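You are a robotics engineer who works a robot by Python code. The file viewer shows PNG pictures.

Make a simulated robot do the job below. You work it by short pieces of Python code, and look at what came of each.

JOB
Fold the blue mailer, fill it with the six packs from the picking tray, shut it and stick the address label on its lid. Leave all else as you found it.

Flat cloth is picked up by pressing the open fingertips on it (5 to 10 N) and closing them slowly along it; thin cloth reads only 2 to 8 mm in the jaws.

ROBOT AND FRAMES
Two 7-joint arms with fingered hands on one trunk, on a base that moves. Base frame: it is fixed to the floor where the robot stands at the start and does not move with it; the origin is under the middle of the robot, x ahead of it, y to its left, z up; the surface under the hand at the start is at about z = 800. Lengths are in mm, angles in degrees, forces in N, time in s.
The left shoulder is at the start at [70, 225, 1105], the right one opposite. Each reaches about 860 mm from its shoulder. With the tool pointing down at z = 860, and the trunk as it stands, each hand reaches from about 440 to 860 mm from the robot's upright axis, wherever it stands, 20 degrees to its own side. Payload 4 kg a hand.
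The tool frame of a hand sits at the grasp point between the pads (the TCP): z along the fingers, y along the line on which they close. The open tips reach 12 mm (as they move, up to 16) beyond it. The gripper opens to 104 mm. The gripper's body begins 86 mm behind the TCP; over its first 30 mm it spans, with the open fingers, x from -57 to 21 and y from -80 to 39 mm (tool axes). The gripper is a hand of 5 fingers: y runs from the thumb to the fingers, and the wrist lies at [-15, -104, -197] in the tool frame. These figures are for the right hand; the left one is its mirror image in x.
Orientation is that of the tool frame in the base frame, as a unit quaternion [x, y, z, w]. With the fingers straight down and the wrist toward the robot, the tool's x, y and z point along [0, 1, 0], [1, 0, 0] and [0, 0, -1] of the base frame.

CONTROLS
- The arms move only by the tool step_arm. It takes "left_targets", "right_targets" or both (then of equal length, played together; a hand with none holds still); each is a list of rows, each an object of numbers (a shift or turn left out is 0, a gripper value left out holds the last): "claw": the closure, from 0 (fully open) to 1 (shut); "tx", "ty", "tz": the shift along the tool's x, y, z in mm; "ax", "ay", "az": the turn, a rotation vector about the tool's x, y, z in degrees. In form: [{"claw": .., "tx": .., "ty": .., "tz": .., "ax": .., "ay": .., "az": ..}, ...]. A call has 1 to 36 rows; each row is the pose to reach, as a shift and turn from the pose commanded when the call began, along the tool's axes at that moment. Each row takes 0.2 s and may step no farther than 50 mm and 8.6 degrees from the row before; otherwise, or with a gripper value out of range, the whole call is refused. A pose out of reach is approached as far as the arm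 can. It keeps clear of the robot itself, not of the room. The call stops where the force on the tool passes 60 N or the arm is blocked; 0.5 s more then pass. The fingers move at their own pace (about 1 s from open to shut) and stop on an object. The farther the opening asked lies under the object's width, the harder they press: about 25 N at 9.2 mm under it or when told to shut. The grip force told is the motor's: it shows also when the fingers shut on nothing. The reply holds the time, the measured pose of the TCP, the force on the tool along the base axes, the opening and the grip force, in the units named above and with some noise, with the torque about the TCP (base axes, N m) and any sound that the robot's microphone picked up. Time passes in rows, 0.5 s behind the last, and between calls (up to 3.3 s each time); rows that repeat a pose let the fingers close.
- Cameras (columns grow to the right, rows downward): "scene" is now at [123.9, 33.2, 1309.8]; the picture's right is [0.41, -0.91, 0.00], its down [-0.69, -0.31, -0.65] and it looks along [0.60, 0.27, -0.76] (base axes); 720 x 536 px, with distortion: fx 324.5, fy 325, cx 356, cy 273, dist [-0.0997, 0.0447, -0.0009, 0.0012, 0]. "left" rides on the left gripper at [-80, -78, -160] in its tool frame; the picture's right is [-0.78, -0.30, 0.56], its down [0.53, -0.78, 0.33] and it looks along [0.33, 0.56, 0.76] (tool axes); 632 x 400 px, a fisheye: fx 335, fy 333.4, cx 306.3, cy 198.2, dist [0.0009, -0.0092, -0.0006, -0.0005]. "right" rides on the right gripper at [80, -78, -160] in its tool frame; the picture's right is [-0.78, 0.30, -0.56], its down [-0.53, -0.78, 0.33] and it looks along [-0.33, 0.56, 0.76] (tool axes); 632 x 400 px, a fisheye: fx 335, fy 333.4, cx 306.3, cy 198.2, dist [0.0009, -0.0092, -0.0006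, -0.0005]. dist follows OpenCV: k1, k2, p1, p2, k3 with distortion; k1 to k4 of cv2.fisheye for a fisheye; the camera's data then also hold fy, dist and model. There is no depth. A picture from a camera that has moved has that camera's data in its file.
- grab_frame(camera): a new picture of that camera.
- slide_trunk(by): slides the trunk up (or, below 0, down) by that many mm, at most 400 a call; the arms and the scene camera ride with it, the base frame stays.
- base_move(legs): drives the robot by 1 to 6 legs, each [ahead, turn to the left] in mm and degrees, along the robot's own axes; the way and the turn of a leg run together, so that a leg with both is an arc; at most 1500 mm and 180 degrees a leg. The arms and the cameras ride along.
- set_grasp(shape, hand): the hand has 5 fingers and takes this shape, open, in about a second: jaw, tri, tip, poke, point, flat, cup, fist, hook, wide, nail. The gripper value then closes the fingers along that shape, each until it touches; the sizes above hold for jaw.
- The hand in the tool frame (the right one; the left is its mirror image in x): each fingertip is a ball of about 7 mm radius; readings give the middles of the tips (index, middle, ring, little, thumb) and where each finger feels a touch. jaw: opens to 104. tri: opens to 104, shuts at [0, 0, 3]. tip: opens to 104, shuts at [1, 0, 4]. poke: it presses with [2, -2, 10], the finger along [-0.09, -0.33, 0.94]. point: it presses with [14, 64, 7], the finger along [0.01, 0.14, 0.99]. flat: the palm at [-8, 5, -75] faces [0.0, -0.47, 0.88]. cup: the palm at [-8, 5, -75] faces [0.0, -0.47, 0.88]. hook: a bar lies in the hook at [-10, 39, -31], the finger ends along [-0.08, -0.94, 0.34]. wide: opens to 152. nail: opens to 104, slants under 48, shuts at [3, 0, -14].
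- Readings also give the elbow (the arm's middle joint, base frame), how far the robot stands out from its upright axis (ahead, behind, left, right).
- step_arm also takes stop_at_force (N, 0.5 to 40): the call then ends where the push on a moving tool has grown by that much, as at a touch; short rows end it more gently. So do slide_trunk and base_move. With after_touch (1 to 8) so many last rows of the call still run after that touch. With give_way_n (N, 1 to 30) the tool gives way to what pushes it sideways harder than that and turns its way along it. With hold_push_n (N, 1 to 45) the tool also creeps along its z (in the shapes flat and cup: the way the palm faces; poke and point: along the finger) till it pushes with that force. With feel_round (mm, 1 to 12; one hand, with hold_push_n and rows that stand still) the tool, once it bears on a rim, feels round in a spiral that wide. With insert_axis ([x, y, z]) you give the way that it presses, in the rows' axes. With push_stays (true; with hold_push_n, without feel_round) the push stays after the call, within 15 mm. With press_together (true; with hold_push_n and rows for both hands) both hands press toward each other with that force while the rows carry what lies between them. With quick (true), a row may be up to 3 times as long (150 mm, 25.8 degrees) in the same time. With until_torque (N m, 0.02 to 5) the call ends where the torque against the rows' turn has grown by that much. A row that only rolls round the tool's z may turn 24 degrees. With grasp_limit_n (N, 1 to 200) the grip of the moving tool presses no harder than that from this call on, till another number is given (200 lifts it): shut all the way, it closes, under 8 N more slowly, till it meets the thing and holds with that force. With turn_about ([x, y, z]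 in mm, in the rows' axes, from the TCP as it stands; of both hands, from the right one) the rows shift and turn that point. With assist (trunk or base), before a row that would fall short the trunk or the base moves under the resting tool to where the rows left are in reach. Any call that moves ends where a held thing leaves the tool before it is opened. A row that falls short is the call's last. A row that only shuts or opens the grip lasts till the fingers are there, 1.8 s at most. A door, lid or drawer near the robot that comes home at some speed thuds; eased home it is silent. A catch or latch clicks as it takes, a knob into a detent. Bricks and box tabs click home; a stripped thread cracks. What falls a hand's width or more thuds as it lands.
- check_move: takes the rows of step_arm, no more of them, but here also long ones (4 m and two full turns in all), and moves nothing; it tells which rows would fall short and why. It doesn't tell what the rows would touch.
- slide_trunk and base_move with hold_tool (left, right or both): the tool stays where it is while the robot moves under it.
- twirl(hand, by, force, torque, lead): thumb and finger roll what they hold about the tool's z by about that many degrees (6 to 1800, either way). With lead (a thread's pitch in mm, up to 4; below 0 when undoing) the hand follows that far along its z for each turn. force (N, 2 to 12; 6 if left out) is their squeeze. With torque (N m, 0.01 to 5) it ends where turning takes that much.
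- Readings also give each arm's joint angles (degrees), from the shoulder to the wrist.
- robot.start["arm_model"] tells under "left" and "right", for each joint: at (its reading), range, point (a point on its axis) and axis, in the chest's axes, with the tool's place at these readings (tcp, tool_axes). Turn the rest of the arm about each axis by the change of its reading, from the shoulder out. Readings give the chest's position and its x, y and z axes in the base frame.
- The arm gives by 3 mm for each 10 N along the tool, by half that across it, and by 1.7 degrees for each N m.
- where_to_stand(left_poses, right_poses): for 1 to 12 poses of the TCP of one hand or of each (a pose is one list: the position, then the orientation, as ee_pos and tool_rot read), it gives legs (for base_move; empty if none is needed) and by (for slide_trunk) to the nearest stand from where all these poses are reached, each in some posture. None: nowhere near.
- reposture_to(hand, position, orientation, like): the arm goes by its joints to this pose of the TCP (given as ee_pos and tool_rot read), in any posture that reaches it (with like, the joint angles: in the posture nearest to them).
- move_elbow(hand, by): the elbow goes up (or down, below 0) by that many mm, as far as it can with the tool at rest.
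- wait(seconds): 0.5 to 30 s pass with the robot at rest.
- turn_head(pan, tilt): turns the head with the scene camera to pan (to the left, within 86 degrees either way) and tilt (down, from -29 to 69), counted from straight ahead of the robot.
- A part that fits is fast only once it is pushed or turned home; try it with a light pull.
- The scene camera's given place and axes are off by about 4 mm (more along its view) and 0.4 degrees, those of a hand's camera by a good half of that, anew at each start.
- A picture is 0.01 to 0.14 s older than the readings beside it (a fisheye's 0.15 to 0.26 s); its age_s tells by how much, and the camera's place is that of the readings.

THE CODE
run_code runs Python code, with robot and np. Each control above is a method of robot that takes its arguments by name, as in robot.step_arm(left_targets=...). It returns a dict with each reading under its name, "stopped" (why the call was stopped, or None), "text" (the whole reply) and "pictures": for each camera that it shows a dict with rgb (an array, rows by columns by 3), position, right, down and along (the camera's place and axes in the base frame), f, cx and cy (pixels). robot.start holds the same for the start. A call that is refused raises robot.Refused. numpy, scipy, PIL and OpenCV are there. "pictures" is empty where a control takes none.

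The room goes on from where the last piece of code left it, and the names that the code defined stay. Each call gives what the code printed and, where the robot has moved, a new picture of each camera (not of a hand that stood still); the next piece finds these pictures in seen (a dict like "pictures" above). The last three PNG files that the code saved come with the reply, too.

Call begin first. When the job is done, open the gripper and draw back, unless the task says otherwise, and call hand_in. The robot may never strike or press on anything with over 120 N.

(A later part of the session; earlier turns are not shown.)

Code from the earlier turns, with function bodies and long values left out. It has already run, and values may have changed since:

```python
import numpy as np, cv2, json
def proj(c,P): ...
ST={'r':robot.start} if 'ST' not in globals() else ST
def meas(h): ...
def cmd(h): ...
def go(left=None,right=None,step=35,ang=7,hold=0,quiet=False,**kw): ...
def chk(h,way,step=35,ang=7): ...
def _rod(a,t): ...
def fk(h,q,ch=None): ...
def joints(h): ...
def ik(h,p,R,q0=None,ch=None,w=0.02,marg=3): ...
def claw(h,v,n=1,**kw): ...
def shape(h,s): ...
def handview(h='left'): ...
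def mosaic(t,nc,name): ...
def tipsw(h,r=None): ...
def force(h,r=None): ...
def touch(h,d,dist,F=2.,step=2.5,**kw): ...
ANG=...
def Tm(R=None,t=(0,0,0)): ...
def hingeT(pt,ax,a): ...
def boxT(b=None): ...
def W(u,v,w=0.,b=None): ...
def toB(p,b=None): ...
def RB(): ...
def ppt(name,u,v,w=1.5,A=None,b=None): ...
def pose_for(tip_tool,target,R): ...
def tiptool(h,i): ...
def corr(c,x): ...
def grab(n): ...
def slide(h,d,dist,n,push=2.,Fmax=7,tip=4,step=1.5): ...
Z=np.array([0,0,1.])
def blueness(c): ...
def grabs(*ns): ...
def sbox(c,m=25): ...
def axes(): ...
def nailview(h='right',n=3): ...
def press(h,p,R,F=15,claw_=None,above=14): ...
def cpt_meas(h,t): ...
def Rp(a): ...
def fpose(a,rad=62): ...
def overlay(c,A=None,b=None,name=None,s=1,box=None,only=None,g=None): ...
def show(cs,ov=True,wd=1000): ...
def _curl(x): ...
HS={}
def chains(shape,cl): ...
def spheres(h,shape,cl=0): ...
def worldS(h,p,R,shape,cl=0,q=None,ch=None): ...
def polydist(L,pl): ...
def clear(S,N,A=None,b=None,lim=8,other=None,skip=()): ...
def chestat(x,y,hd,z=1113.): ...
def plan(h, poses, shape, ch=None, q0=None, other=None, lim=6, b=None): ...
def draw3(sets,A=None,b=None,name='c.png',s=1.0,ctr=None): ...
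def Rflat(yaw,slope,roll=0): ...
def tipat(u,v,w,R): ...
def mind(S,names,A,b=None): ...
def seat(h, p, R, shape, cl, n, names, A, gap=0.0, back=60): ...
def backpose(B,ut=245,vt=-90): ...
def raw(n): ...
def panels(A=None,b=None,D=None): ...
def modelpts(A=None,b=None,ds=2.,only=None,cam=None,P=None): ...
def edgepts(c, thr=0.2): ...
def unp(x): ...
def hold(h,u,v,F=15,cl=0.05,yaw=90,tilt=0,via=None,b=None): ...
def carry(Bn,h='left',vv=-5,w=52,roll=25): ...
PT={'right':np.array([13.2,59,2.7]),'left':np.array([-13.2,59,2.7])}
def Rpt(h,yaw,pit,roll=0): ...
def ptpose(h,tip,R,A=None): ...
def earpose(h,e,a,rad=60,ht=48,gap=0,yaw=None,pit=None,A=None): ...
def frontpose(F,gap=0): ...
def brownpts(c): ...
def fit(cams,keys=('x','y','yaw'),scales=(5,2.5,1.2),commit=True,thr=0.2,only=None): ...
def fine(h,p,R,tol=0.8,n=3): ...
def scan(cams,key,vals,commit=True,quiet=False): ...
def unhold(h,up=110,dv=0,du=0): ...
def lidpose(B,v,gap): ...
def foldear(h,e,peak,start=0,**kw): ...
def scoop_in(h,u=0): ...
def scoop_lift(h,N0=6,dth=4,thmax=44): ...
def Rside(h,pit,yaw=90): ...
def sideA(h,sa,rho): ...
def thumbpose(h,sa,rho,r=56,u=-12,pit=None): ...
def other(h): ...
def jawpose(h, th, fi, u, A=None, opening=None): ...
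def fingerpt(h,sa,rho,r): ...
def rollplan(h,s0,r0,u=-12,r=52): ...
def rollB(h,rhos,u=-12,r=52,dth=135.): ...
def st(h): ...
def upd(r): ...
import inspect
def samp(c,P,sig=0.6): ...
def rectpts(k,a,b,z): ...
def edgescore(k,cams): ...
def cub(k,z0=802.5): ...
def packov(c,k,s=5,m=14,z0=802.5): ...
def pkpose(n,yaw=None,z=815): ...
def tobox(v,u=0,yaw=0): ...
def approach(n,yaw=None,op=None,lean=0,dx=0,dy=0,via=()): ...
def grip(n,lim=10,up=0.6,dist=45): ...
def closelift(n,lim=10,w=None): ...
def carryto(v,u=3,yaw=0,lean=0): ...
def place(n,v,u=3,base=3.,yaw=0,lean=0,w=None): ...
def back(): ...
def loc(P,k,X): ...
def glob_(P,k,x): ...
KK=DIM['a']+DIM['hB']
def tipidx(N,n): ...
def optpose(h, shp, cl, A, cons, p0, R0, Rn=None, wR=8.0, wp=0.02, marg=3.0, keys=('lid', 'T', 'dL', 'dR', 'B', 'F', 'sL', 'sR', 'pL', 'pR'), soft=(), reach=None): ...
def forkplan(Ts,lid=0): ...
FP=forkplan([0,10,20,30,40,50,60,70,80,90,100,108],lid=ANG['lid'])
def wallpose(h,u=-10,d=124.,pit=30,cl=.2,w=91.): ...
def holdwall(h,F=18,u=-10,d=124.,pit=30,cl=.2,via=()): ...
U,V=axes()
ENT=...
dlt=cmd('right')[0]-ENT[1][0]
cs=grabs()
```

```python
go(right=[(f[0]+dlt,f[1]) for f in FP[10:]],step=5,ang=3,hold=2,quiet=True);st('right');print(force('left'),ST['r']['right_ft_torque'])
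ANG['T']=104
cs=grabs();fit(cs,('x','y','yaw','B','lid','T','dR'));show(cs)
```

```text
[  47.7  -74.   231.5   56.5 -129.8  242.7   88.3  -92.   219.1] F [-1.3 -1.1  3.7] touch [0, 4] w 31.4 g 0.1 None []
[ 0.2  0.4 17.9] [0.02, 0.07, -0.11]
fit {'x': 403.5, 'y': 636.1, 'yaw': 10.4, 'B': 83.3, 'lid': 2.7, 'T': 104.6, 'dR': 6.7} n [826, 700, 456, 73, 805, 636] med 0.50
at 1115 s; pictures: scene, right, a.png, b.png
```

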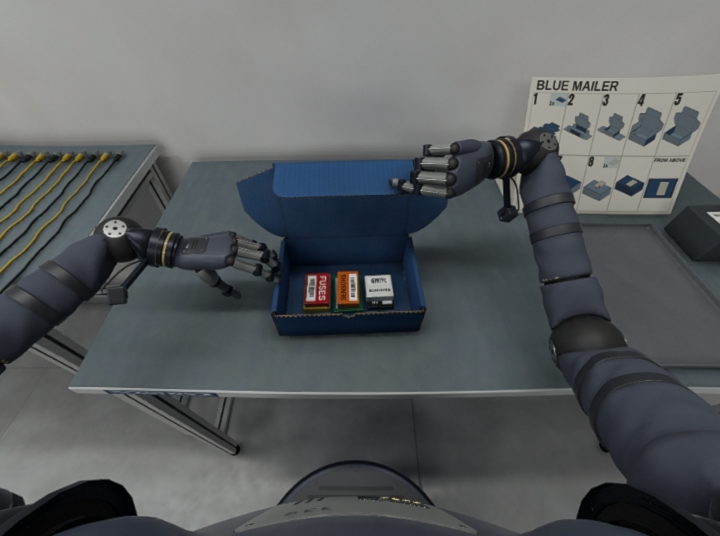

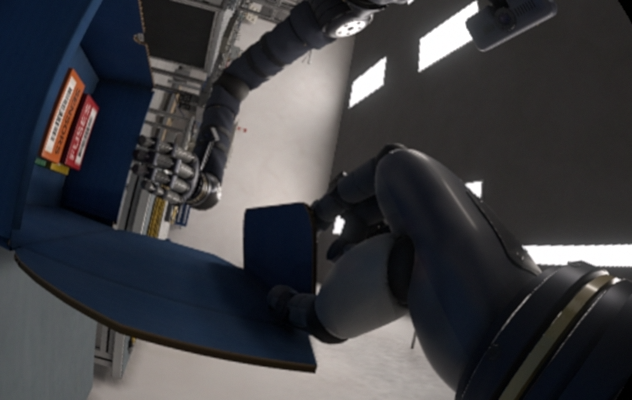

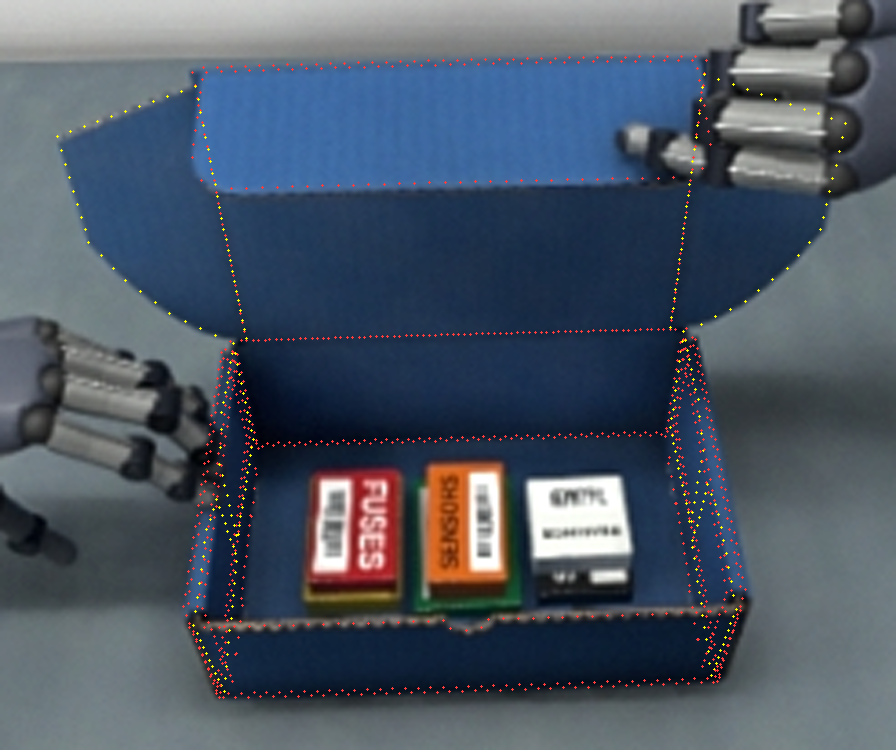

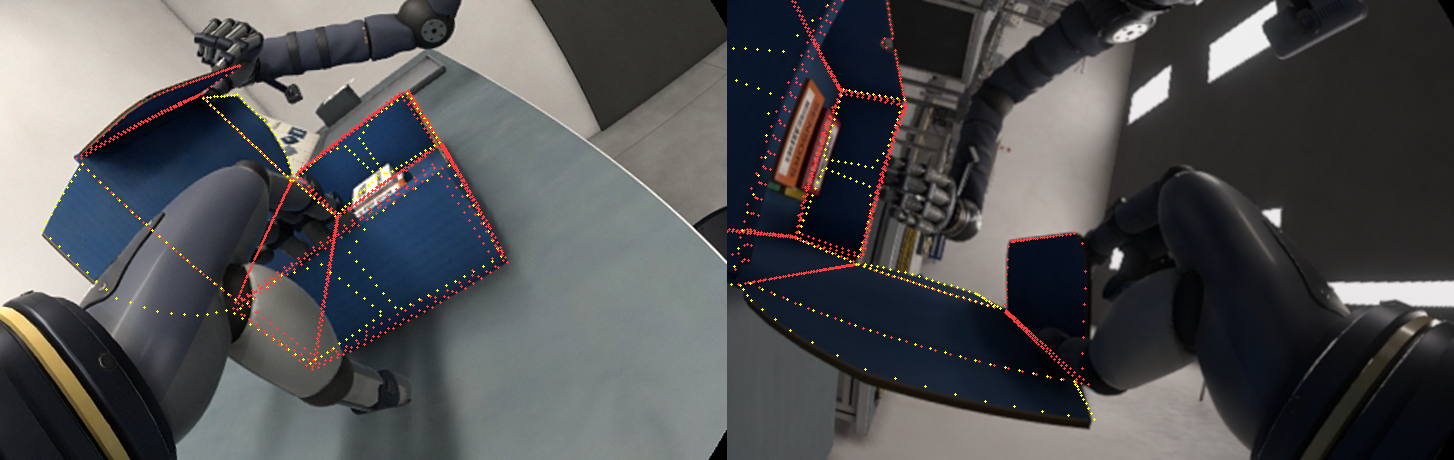

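```python
go(right=[(f[0]+dlt,f[1]) for f in FP[10:6:-1]],step=6,ang=4,quiet=True)
go(right=[(f[0]+dlt-U*2,f[1],.55) for f in FP[6:3:-1]],step=6,ang=4,hold=2,quiet=True);st('right')
ANG['T']=70
cs=grabs();fit(cs,('x','y','yaw','B','lid','T','dR'));show(cs)
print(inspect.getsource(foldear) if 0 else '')
```

```text
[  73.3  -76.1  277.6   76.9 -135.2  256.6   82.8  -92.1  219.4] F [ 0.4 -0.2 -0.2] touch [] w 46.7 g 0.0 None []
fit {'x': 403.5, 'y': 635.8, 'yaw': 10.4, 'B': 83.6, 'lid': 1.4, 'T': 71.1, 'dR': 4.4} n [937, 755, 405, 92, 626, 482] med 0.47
at 1120 s; pictures: scene, right, a.png, b.png
```

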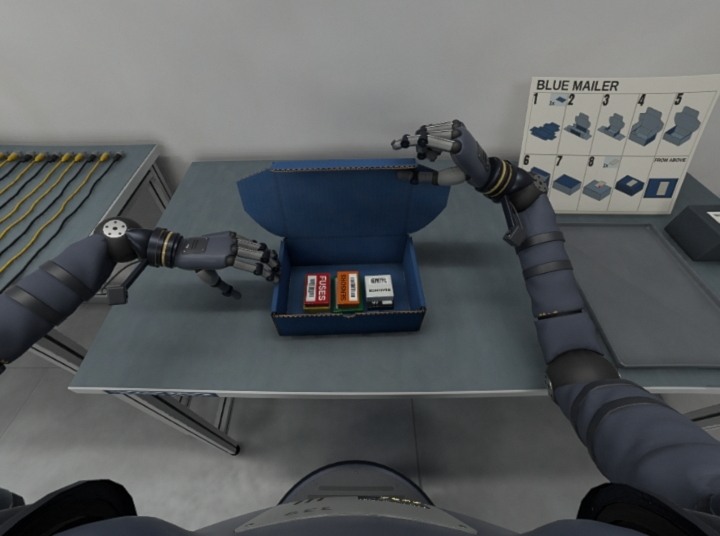

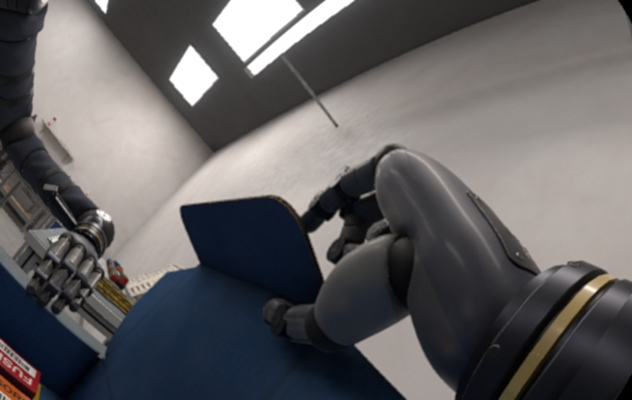

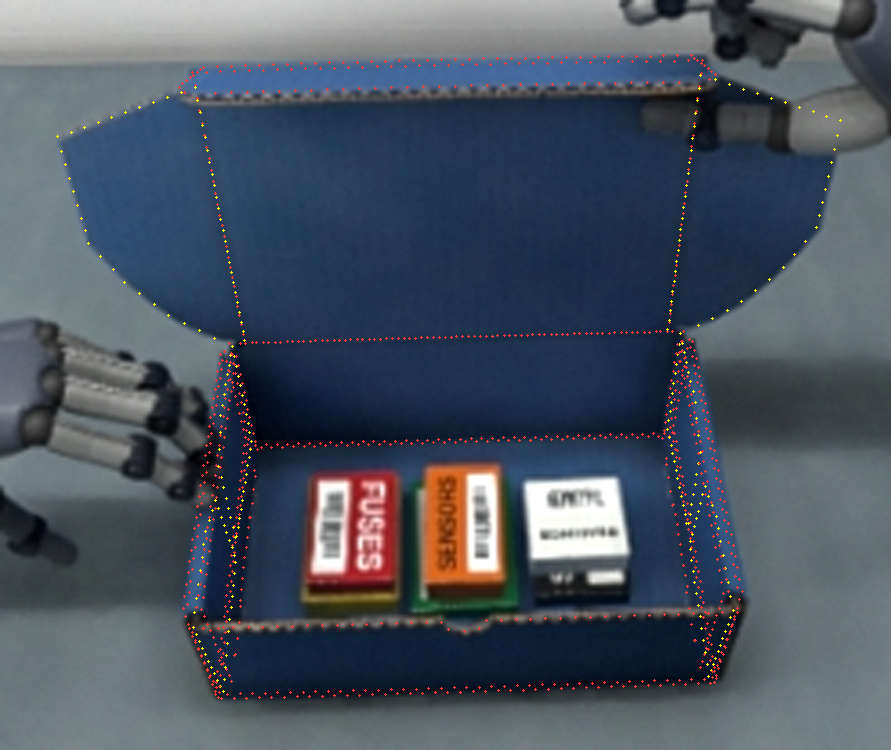

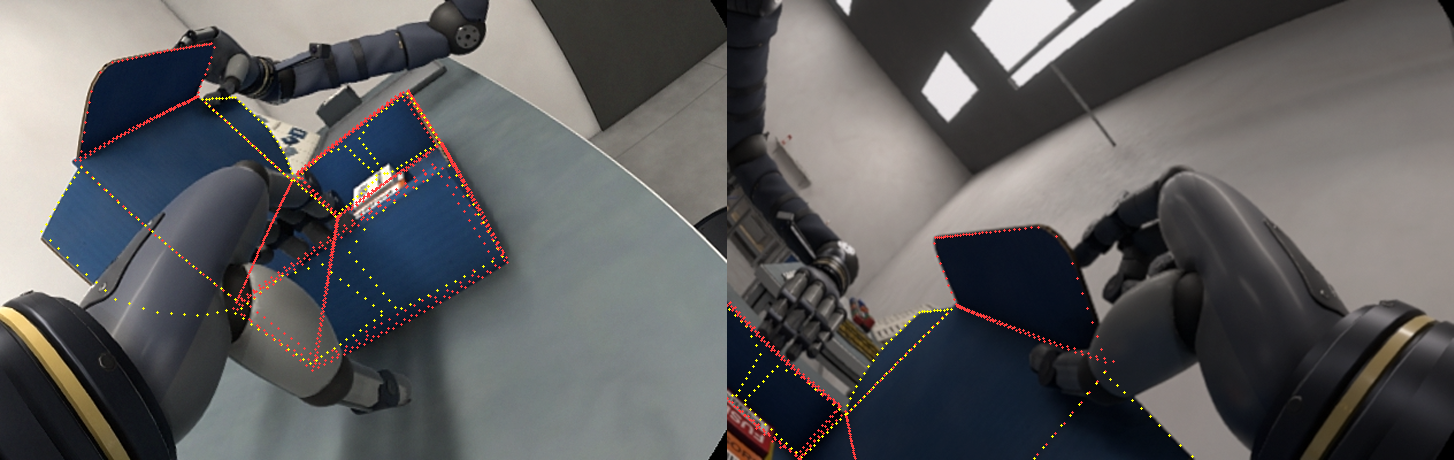

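```python
p,R=cmd('right');U,V=axes()
way=[(p-U*5+Z*4,R),(p-U*8-V*40+Z*12,R),(p-U*10-V*110+Z*15,R)]
plan('right',[(w[0],w[1],.55) for w in way],'tip',lim=5)
go(right=way,step=12,quiet=True)
go(right=[(W(60,-300,230),Rpt('right',90,60))],quiet=True)
shape('right','point');print(ST['r']['right_fingertips'],PT)
def dustpose(h,phi,dl=0,B=None,r=54,s=85,gap=0,yaw=None):
    sg=1 if h=='left' else -1;n='dL' if h=='left' else 'dR'
    A={n:phi,'lid':ANG['lid']+dl}
    if B is not None: A['B']=B
    t=glob_(panels(A),n,[KK+s,sg*(114+r),-7.3-gap])
    R=Rpt(h,np.interp(phi,[0,135],[98,75]) if yaw is None else yaw,50)
    return (pose_for(PT[h],t,R),R,None,A)
DP=[dustpose('right',0,gap=14,r=110),dustpose('right',0,gap=12)]+[dustpose('right',f) for f in (5,30,60,90,115,135,140)]
plan('right',DP,'point',lim=10);print(chk('right',[d[:2] for d in DP])[:100])
```

```text
[492, 560, 1054] [36, 19, -12, 83, 134, -70, -84]  
[496, 521, 1062] [37, 22, -9, 82, 136, -73, -83]  
[506, 451, 1065] [38, 28, -5, 76, 141, -81, -82]  
[[13.8, 66.5, -1.6], [-8.6, -7.6, -55.4], [-24.1, -10.8, -55.7], [-37.0, -10.1, -62.3], [18.5, 33.5, -27.9]] {'right': array([13.2, 59. ,  2.7]), 'left': array([-13.2,  59. ,   2.7])}
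[587, 403, 919] [75, 24, -64, 8, 149, -112, -105] ERR 21 
[575, 458, 919] [74, 18, -64, 7, 149, -110, -104] ERR 6 
[558, 454, 920] [69, 27, -62, 27, 151, -102, -99]  dR:idx2=3 dR:idx3=0
[532, 451, 922] [62, 40, -60, 52, 154, -88, -94]  dR:idx2=7 dR:idx3=0
[503, 462, 924] [56, 48, -59, 71, 155, -73, -92]  dR:idx3=0
[484, 483, 925] [52, 52, -58, 83, 156, -60, -91]  dR:idx3=0
[478, 506, 925] [50, 53, -58, 90, 155, -51, -90]  dR:idx3=0
[480, 524, 925] [50, 53, -59, 93, 154, -44, -89]  dR:idx3=0
[482, 528, 924] [50, 52, -59, 92, 154, -44, -89]  dR:idx3=0
right hand would fall short: row 1, 2 (row 1: joint 6 at its end (1 is at the shoulder); short by 48
at 1126 s; pictures: scene, right
```

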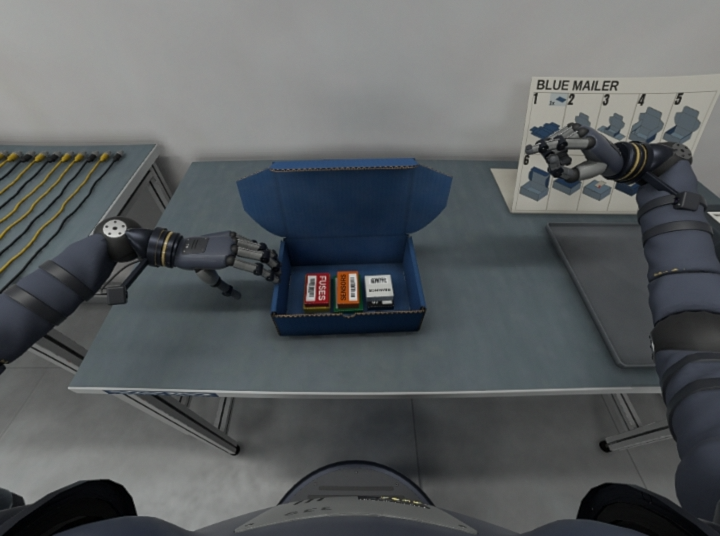

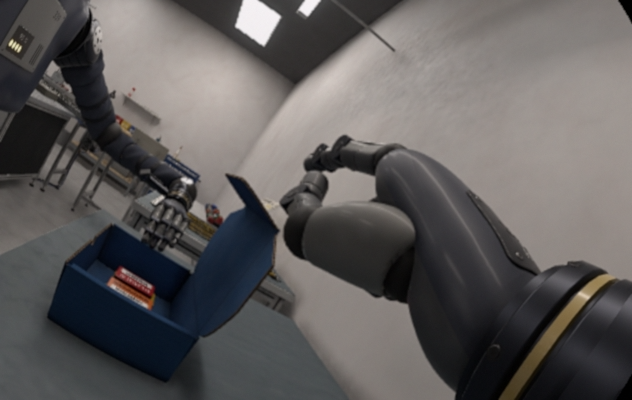

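```python
PTN={'right':np.array([13.8,66.5,-1.6]),'left':np.array([-13.8,66.5,-1.6])}
HS['point'][0][0]=[[13,44,-33],[13.5,57,-12],[13.8,66.5,-1.6]]
def dustpose(h,phi,dl=0,B=None,r=54,s=85,gap=0,yaw=None):
    sg=1 if h=='left' else -1;n='dL' if h=='left' else 'dR'
    A={n:phi,'lid':ANG['lid']+dl}
    if B is not None: A['B']=B
    t=glob_(panels(A),n,[KK+s,sg*(114+r),-7.3-gap])
    R=Rpt(h,np.interp(phi,[0,135],[80,70]) if yaw is None else yaw,50)
    return (pose_for(PTN[h],t,R),R,None,A)
DP=[dustpose('right',2,gap=16,r=100),dustpose('right',2,gap=14,r=52)]+[dustpose('right',f) for f in (5,30,60,90,115,135,140)]
plan('right',DP,'point',lim=10);t=chk('right',[d[:2] for d in DP]);print(t[:100])
if 'every row' in t:
    go(right=[DP[0][:2]],quiet=True,step=25);go(right=[DP[1][:2]],step=12,hold=2,quiet=True);st('right')
    go(right=[dustpose('right',f,dl=f/10)[:2] for f in (5,15,25,35,45)],step=5,hold=2,quiet=True);st('right')
    ANG['dR']=35;cs=grabs();fit(cs,('B','lid','T','dR'));show(cs)
```

```text
[573, 404, 910] [49, 33, -21, 48, 124, -91, -86]  
[564, 452, 910] [46, 31, -21, 57, 123, -84, -82]  
[547, 447, 912] [42, 33, -20, 63, 124, -82, -80]  dR:idx2=-1 dR:idx3=-1
[522, 445, 914] [36, 36, -18, 74, 125, -77, -77]  dR:idx2=4 dR:idx3=0
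[495, 457, 916] [29, 39, -16, 85, 124, -70, -73]  dR:idx3=0
[477, 480, 917] [25, 39, -16, 93, 121, -63, -70]  dR:idx3=0
[473, 503, 917] [24, 38, -18, 97, 118, -58, -67]  dR:idx3=0
[477, 521, 916] [25, 36, -19, 97, 115, -55, -65]  dR:idx3=0
[479, 526, 916] [25, 36, -20, 97, 115, -55, -65]  dR:idx3=0
every row is in reach
right fingertips at the last pose, as now bent (base frame): [[472.0, 570.0, 9
[ 118.8 -165.5  159.7  126.5 -257.2  143.6  107.7 -205.   153.1] F [-0.  -0.3 -0.1] touch [] w 0.0 g 0.0 None []
[  59.5 -158.3  160.2   62.2 -250.3  143.8   46.2 -197.1  153.5] F [ 1.8 -1.6  0.1] touch [0] w 0.0 g 0.0 None []
fit {'B': 89.7, 'lid': 7.8, 'T': 71.4, 'dR': 21.1} n [1084, 766, 463, 63, 814, 945] med 0.44
at 1134 s; pictures: scene, right, a.png, b.png
```

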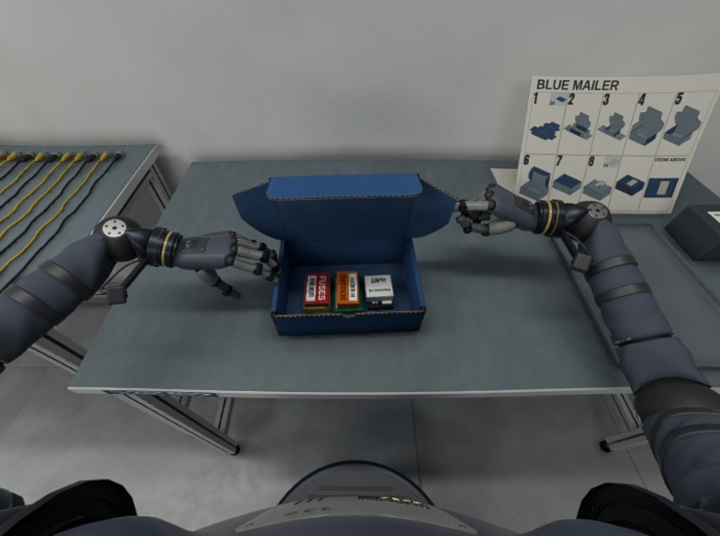

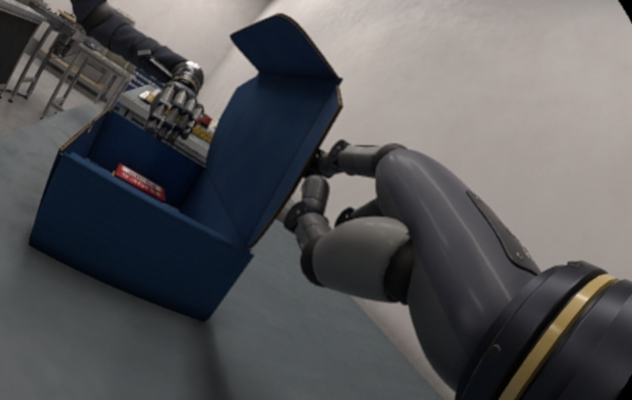

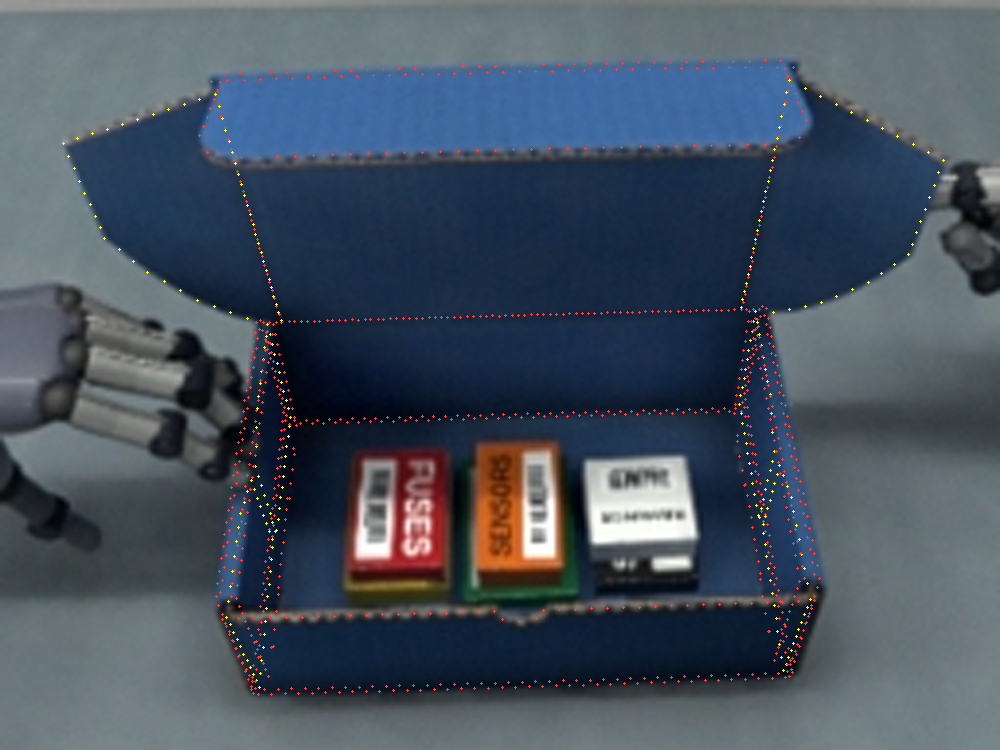

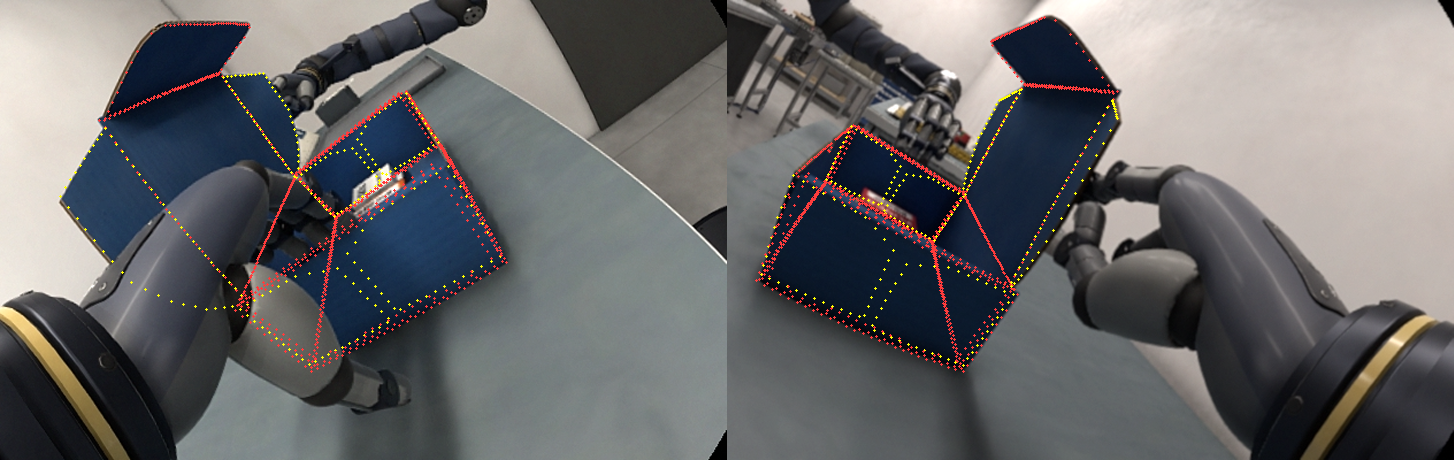

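```python
go(right=[dustpose('right',f,dl=dl,r=55)[:2] for f,dl in ((30,1.5),(45,3),(60,2))],step=5,hold=2,quiet=True);st('right')
ANG['dR']=55;cs=grabs();fit(cs,('B','lid','T','dR'))
go(right=[dustpose('right',f,dl=dl,r=55)[:2] for f,dl in ((70,0),(80,-1),(92,-2))],step=5,hold=2,quiet=True);st('right')
ANG['dR']=88;cs=grabs();fit(cs,('B','lid','T','dR'));show(cs)
```

```text
[  25.  -150.3  151.6   25.5 -242.3  135.5   10.8 -188.8  144.9] F [ 3.  -1.3 -0.2] touch [0] w 0.0 g 0.0 None []
fit {'B': 89.2, 'lid': 14.4, 'T': 70.9, 'dR': 57.2} n [1034, 809, 613, 66, 857, 842] med 0.49
[  11.3 -120.2  148.2    8.4 -212.8  132.1   -4.4 -158.8  141.6] F [ 0.8 -1.5  0.3] touch [0] w 95.9 g 0.1 None []
fit {'B': 91.2, 'lid': 5.6, 'T': 72.2, 'dR': 93.5} n [1106, 743, 698, 67, 823, 885] med 0.66
at 1139 s; pictures: scene, right, a.png, b.png
```

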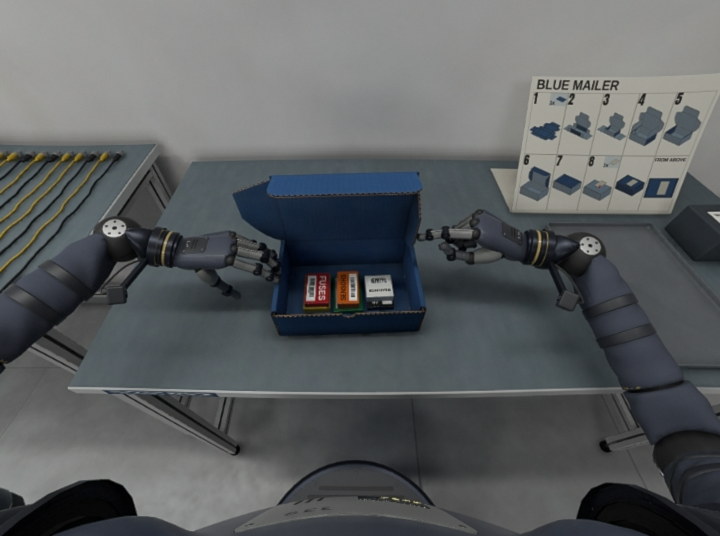

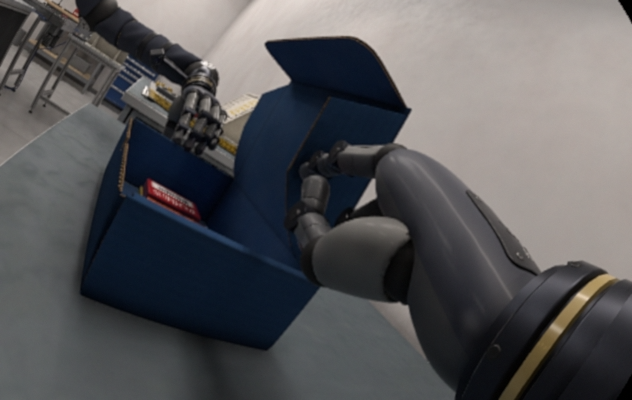

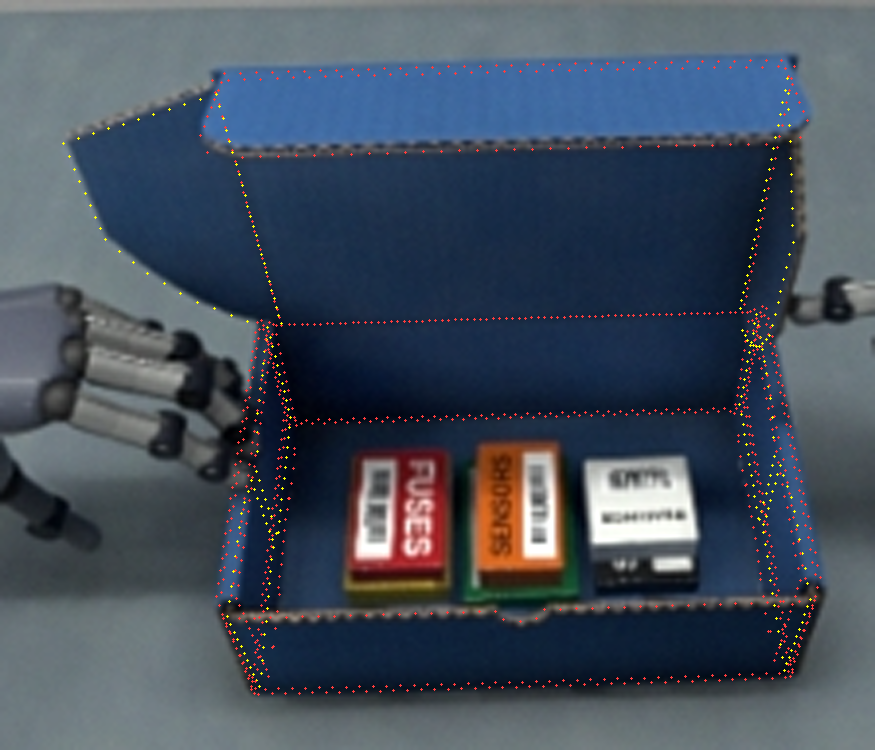

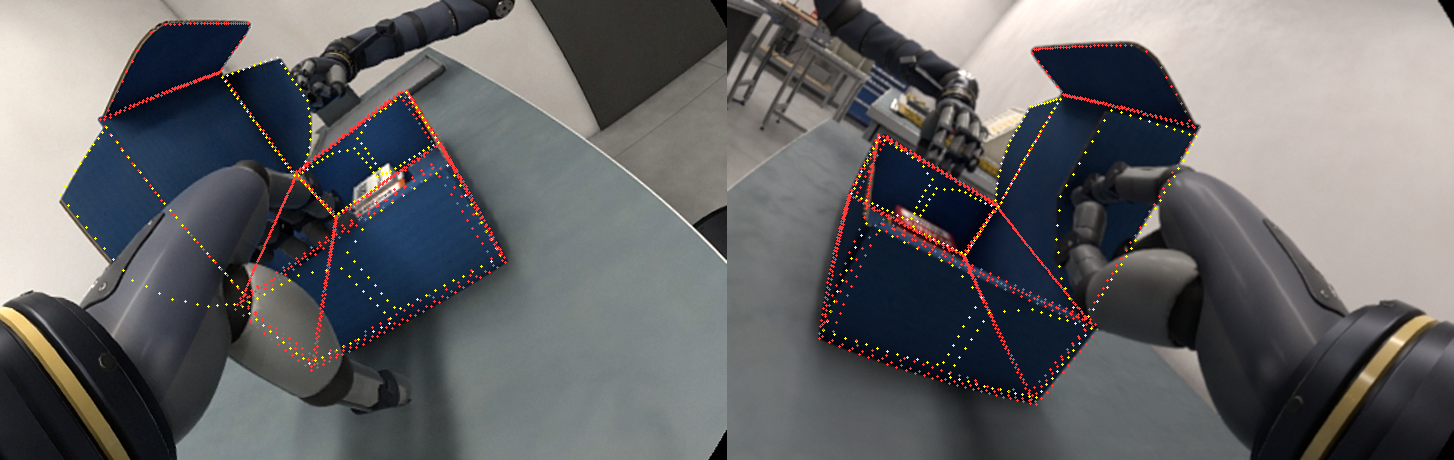

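```python
ANG.update(dR=88,B=90,lid=6.5)
go(right=[dustpose('right',f,dl=dl,B=B,r=50,s=90)[:2] for f,dl,B in ((95,-1,90),(105,-3,89),(115,-5,88))],step=5,hold=2,quiet=True);st('right')
ANG['dR']=112;cs=grabs();fit(cs,('B','lid','T','dR'));show(cs)
```

```text
[  35.7 -101.2  167.4   29.  -192.8  150.8   17.8 -138.4  160.3] F [-0.9 -1.9 -0.6] touch [0] w 0.0 g 0.2 None []
fit {'B': 89.4, 'lid': -4.8, 'T': 71.7, 'dR': 111.6} n [1161, 809, 544, 72, 636, 500] med 0.46
at 1142 s; pictures: scene, right, a.png, b.png
```

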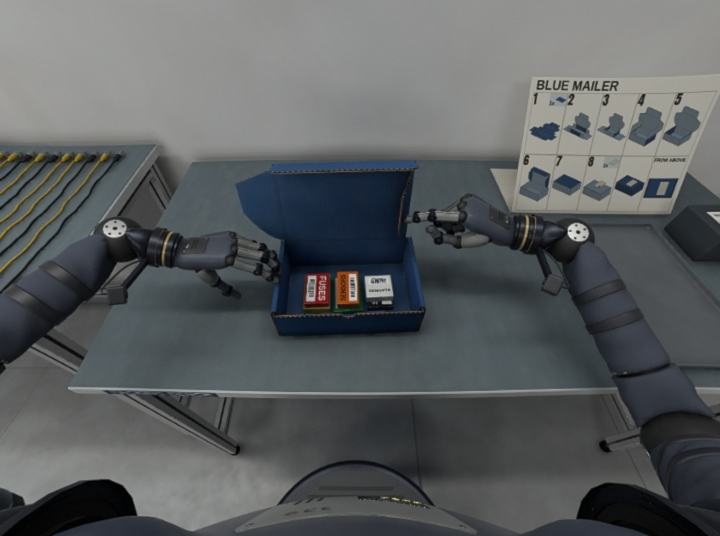

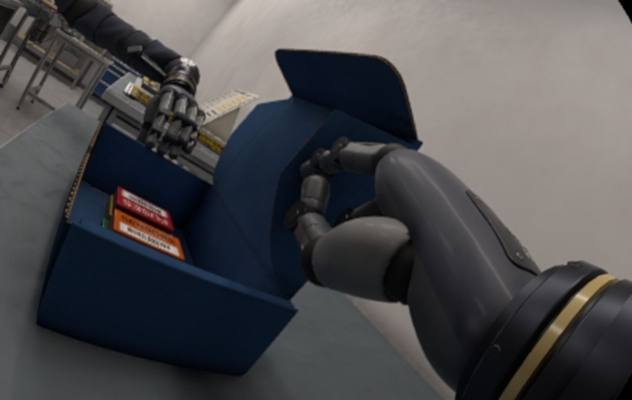

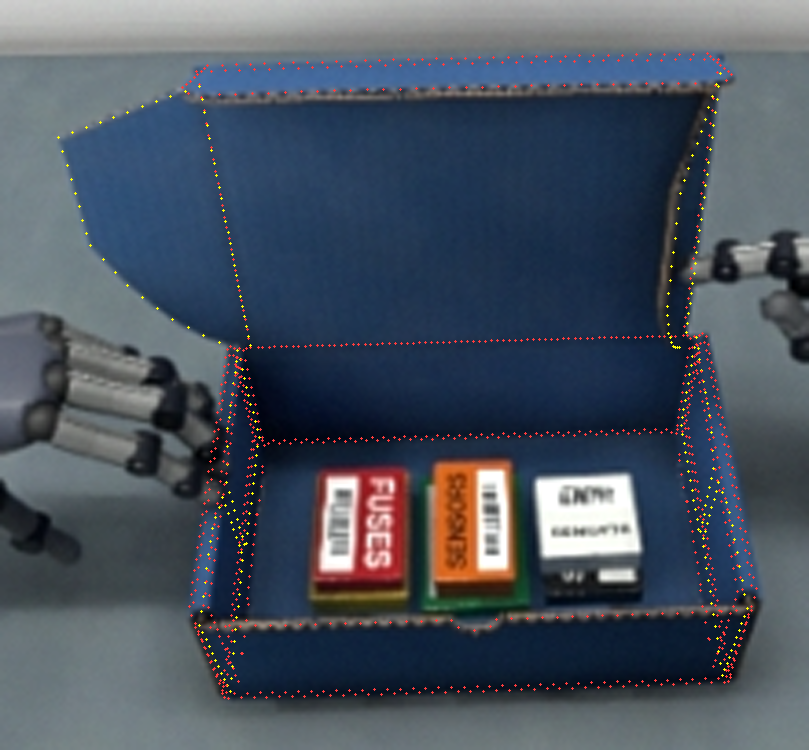

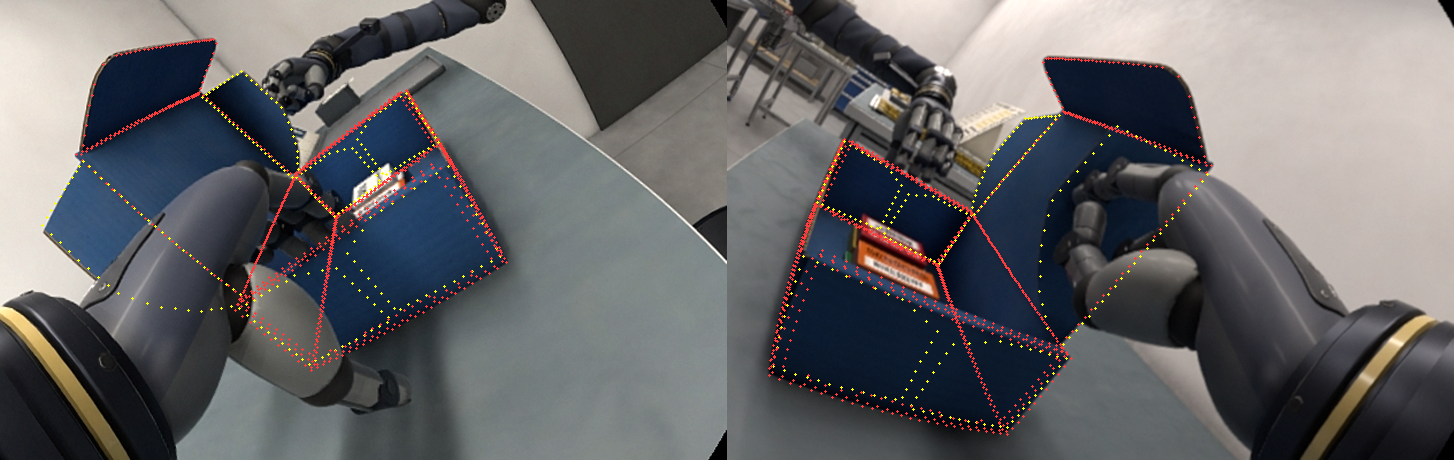

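```python
def dustangle(h):
    # flap angle from the finger tip, with the lid as last fitted
    sg=1 if h=='left' else -1;L=loc(panels(),'lid',tipsw(h)[0]);a=sg*L[1]-114;b=L[2]-3
    return np.degrees(np.arctan2(b,a)+np.arcsin(10.3/np.hypot(a,b))),np.hypot(a,b),L[0]-KK
go(right=[dustpose('right',f,dl=dl,B=B,r=50,s=90)[:2] for f,dl,B in ((122,-2,88),(132,-4,87))],step=4,hold=2,quiet=True);st('right')
ANG['dR']=129;cs=grabs();fit(cs,('B','lid','dR'));print(dustangle('right'));show(cs)
```

```text
[  61.6  -88.5  172.4   53.  -180.   156.    42.9 -125.4  165.4] F [-0.9 -2.1  0. ] touch [0] w 0.0 g 0.0 None []
fit {'B': 83.2, 'lid': -5.1, 'dR': 128.8} n [880, 752, 635, 66, 598, 901] med 0.47
(np.float64(130.3938735923276), np.float64(52.46683845412), np.float64(85.38620230305185))
at 1145 s; pictures: scene, right, a.png, b.png
```

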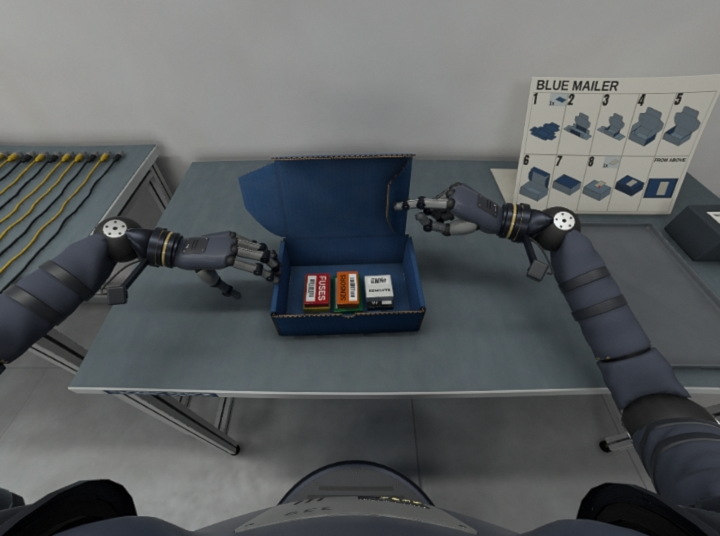

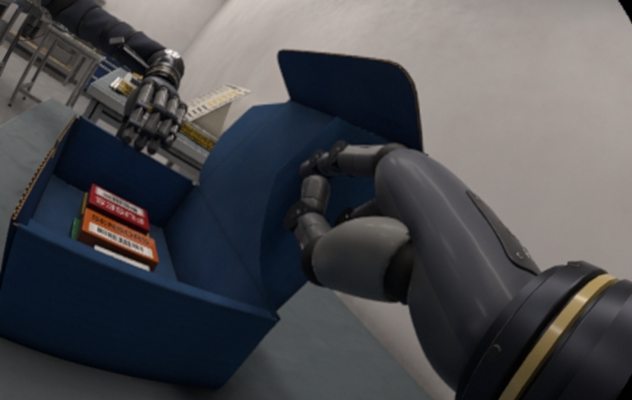

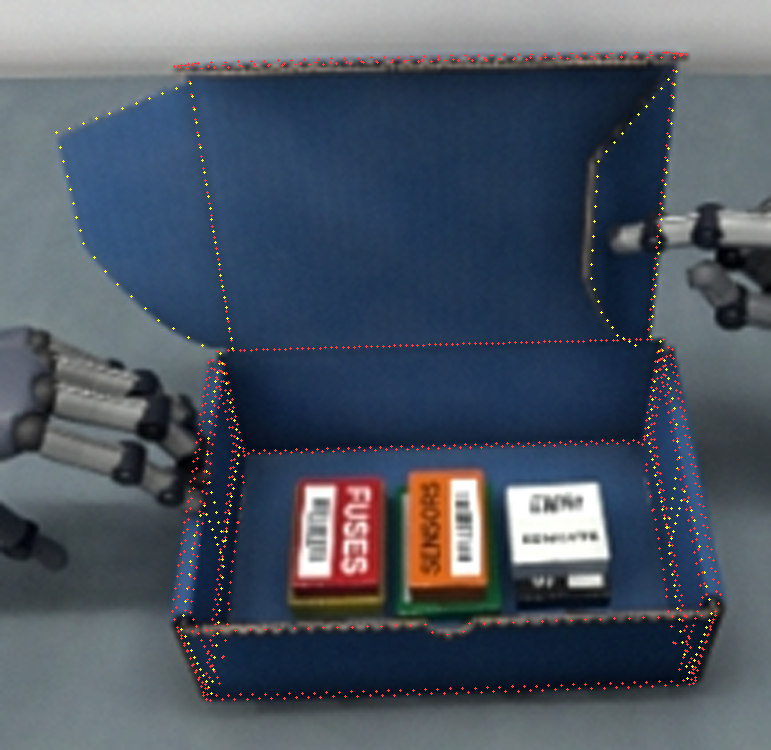

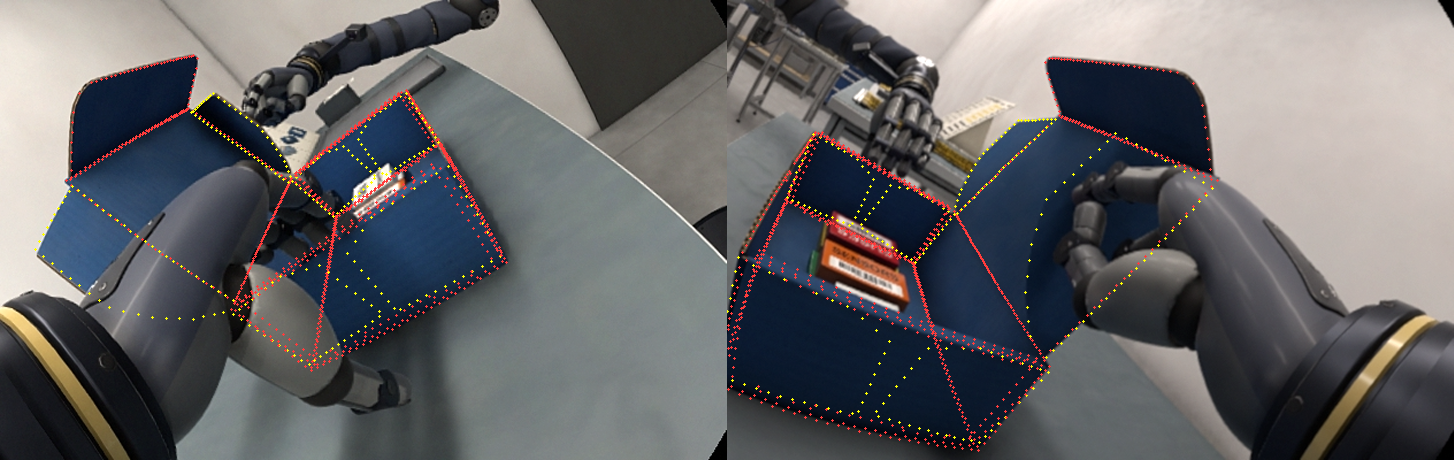

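```python
go(right=[dustpose('right',f,dl=dl,r=50,s=88)[:2] for f,dl in ((120,1),(105,2),(90,3),(72,3))],step=6,hold=2,quiet=True);st('right')
ANG['dR']=93;cs=grabs();fit(cs,('B','lid','dR'));show(cs)
def flapview(c,n,name='c.png',s=7):
    P=panels();uv=proj(c,modelpts(P=P,only=[n]));x0,y0=np.maximum(uv.min(0)-14,0).astype(int);x1,y1=(uv.max(0)+14).astype(int)
    s=min(s,700/(y1-y0));return overlay(c,s=s,box=(x0,y0,x1,y1),only=[n],name=name)
flapview(cs[0],'dR');
```

```text
[  60.9 -139.5  169.3   59.2 -231.4  152.9   45.1 -177.7  162.3] F [ 0.1 -0.4  0.1] touch [] w 0.0 g 0.1 None []
fit {'B': 84.3, 'lid': -1.2, 'dR': 90.6} n [971, 823, 625, 82, 587, 740] med 0.50
at 1148 s; pictures: scene, right, a.png, b.png, c.png
```

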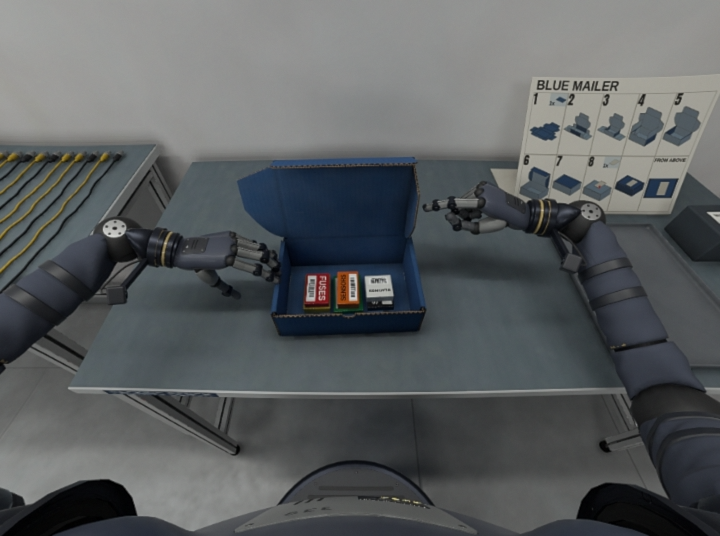

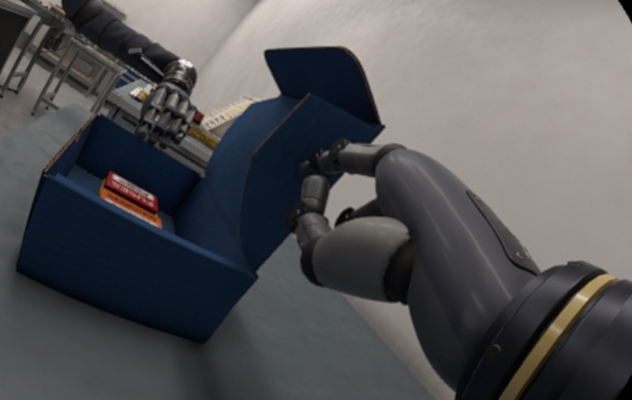

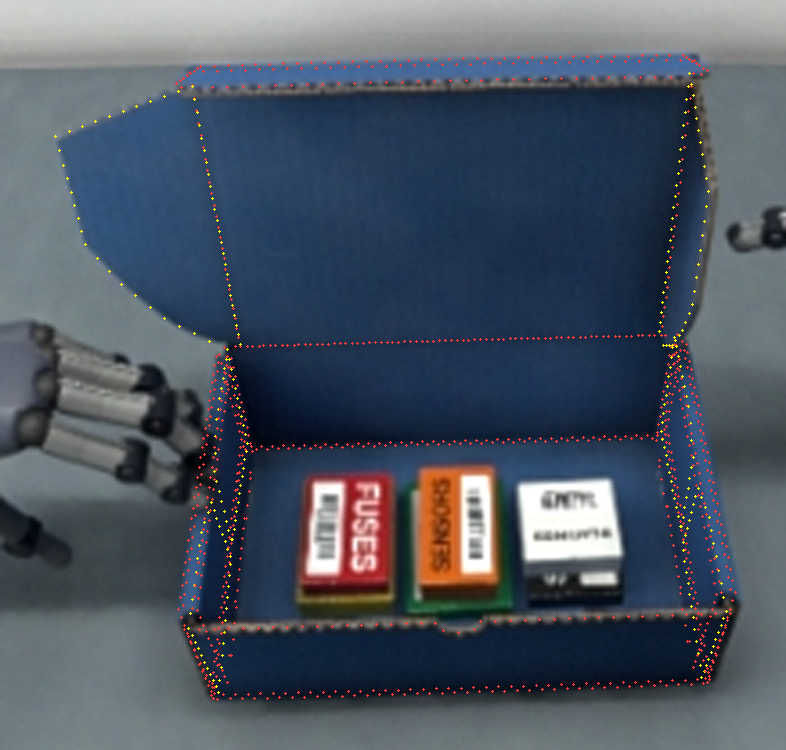

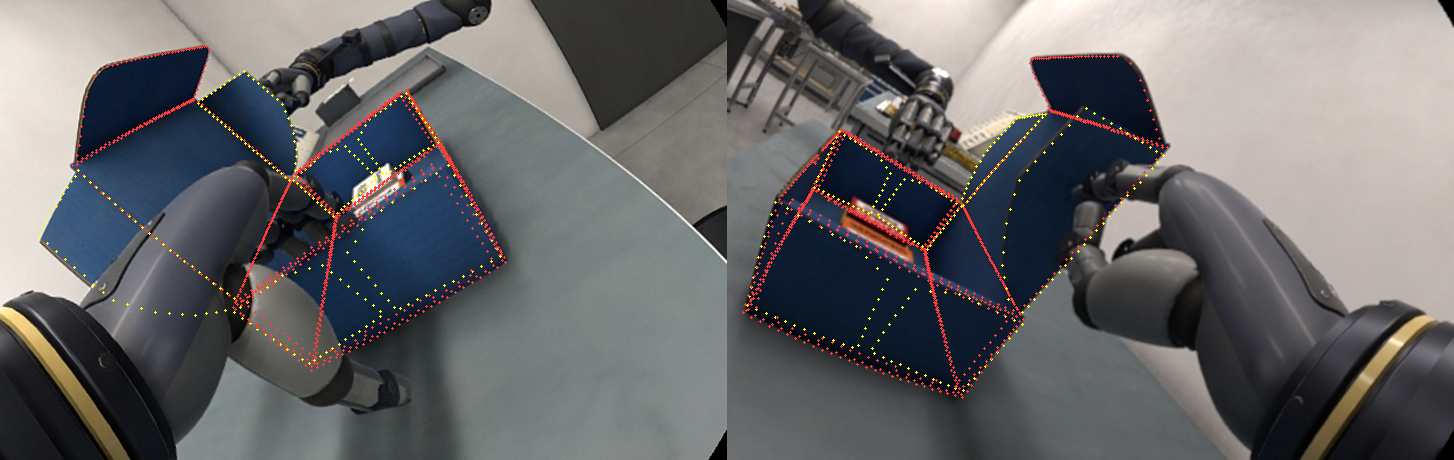

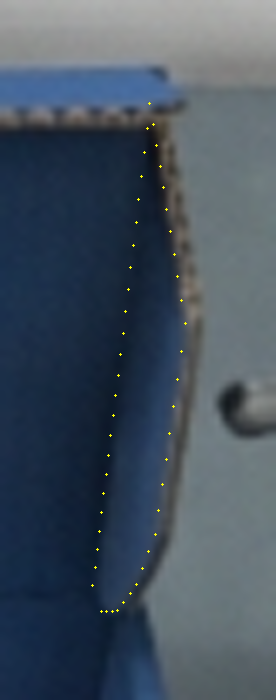

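```python
go(right=[dustpose('right',f,dl=dl,r=50,s=88)[:2] for f,dl in ((90,0),(105,-2),(120,-4),(131,-6),(139,-8))],step=5,hold=2,quiet=True);st('right')
ANG['dR']=137;cs=grabs();fit(cs,('B','lid','dR'));print(dustangle('right'))
go(right=[dustpose('right',f,dl=dl,r=50,s=88)[:2] for f,dl in ((125,1),(110,3),(95,4),(72,4))],step=6,hold=2,quiet=True);st('right')
ANG['dR']=96;cs=grabs();fit(cs,('B','lid','dR'));show(cs)
```

```text
[  72.6  -83.2  171.5   63.7 -174.6  154.6   53.8 -120.   164.3] F [-0.7 -2.8  0.4] touch [0] w 0.0 g 0.0 None []
fit {'B': 83.7, 'lid': -7.0, 'dR': 160.1} n [783, 701, 591, 74, 626, 862] med 0.64
(np.float64(142.78205704893693), np.float64(47.622656220388514), np.float64(85.9338787746943))
[  60.5 -137.7  169.3   58.6 -229.6  153.1   44.6 -175.8  162.3] F [0.1 0.2 0. ] touch [] w 95.7 g 0.2 None []
fit {'B': 84.0, 'lid': -1.1, 'dR': 99.2} n [891, 828, 582, 66, 584, 867] med 0.51
at 1155 s; pictures: scene, right, a.png, b.png
```

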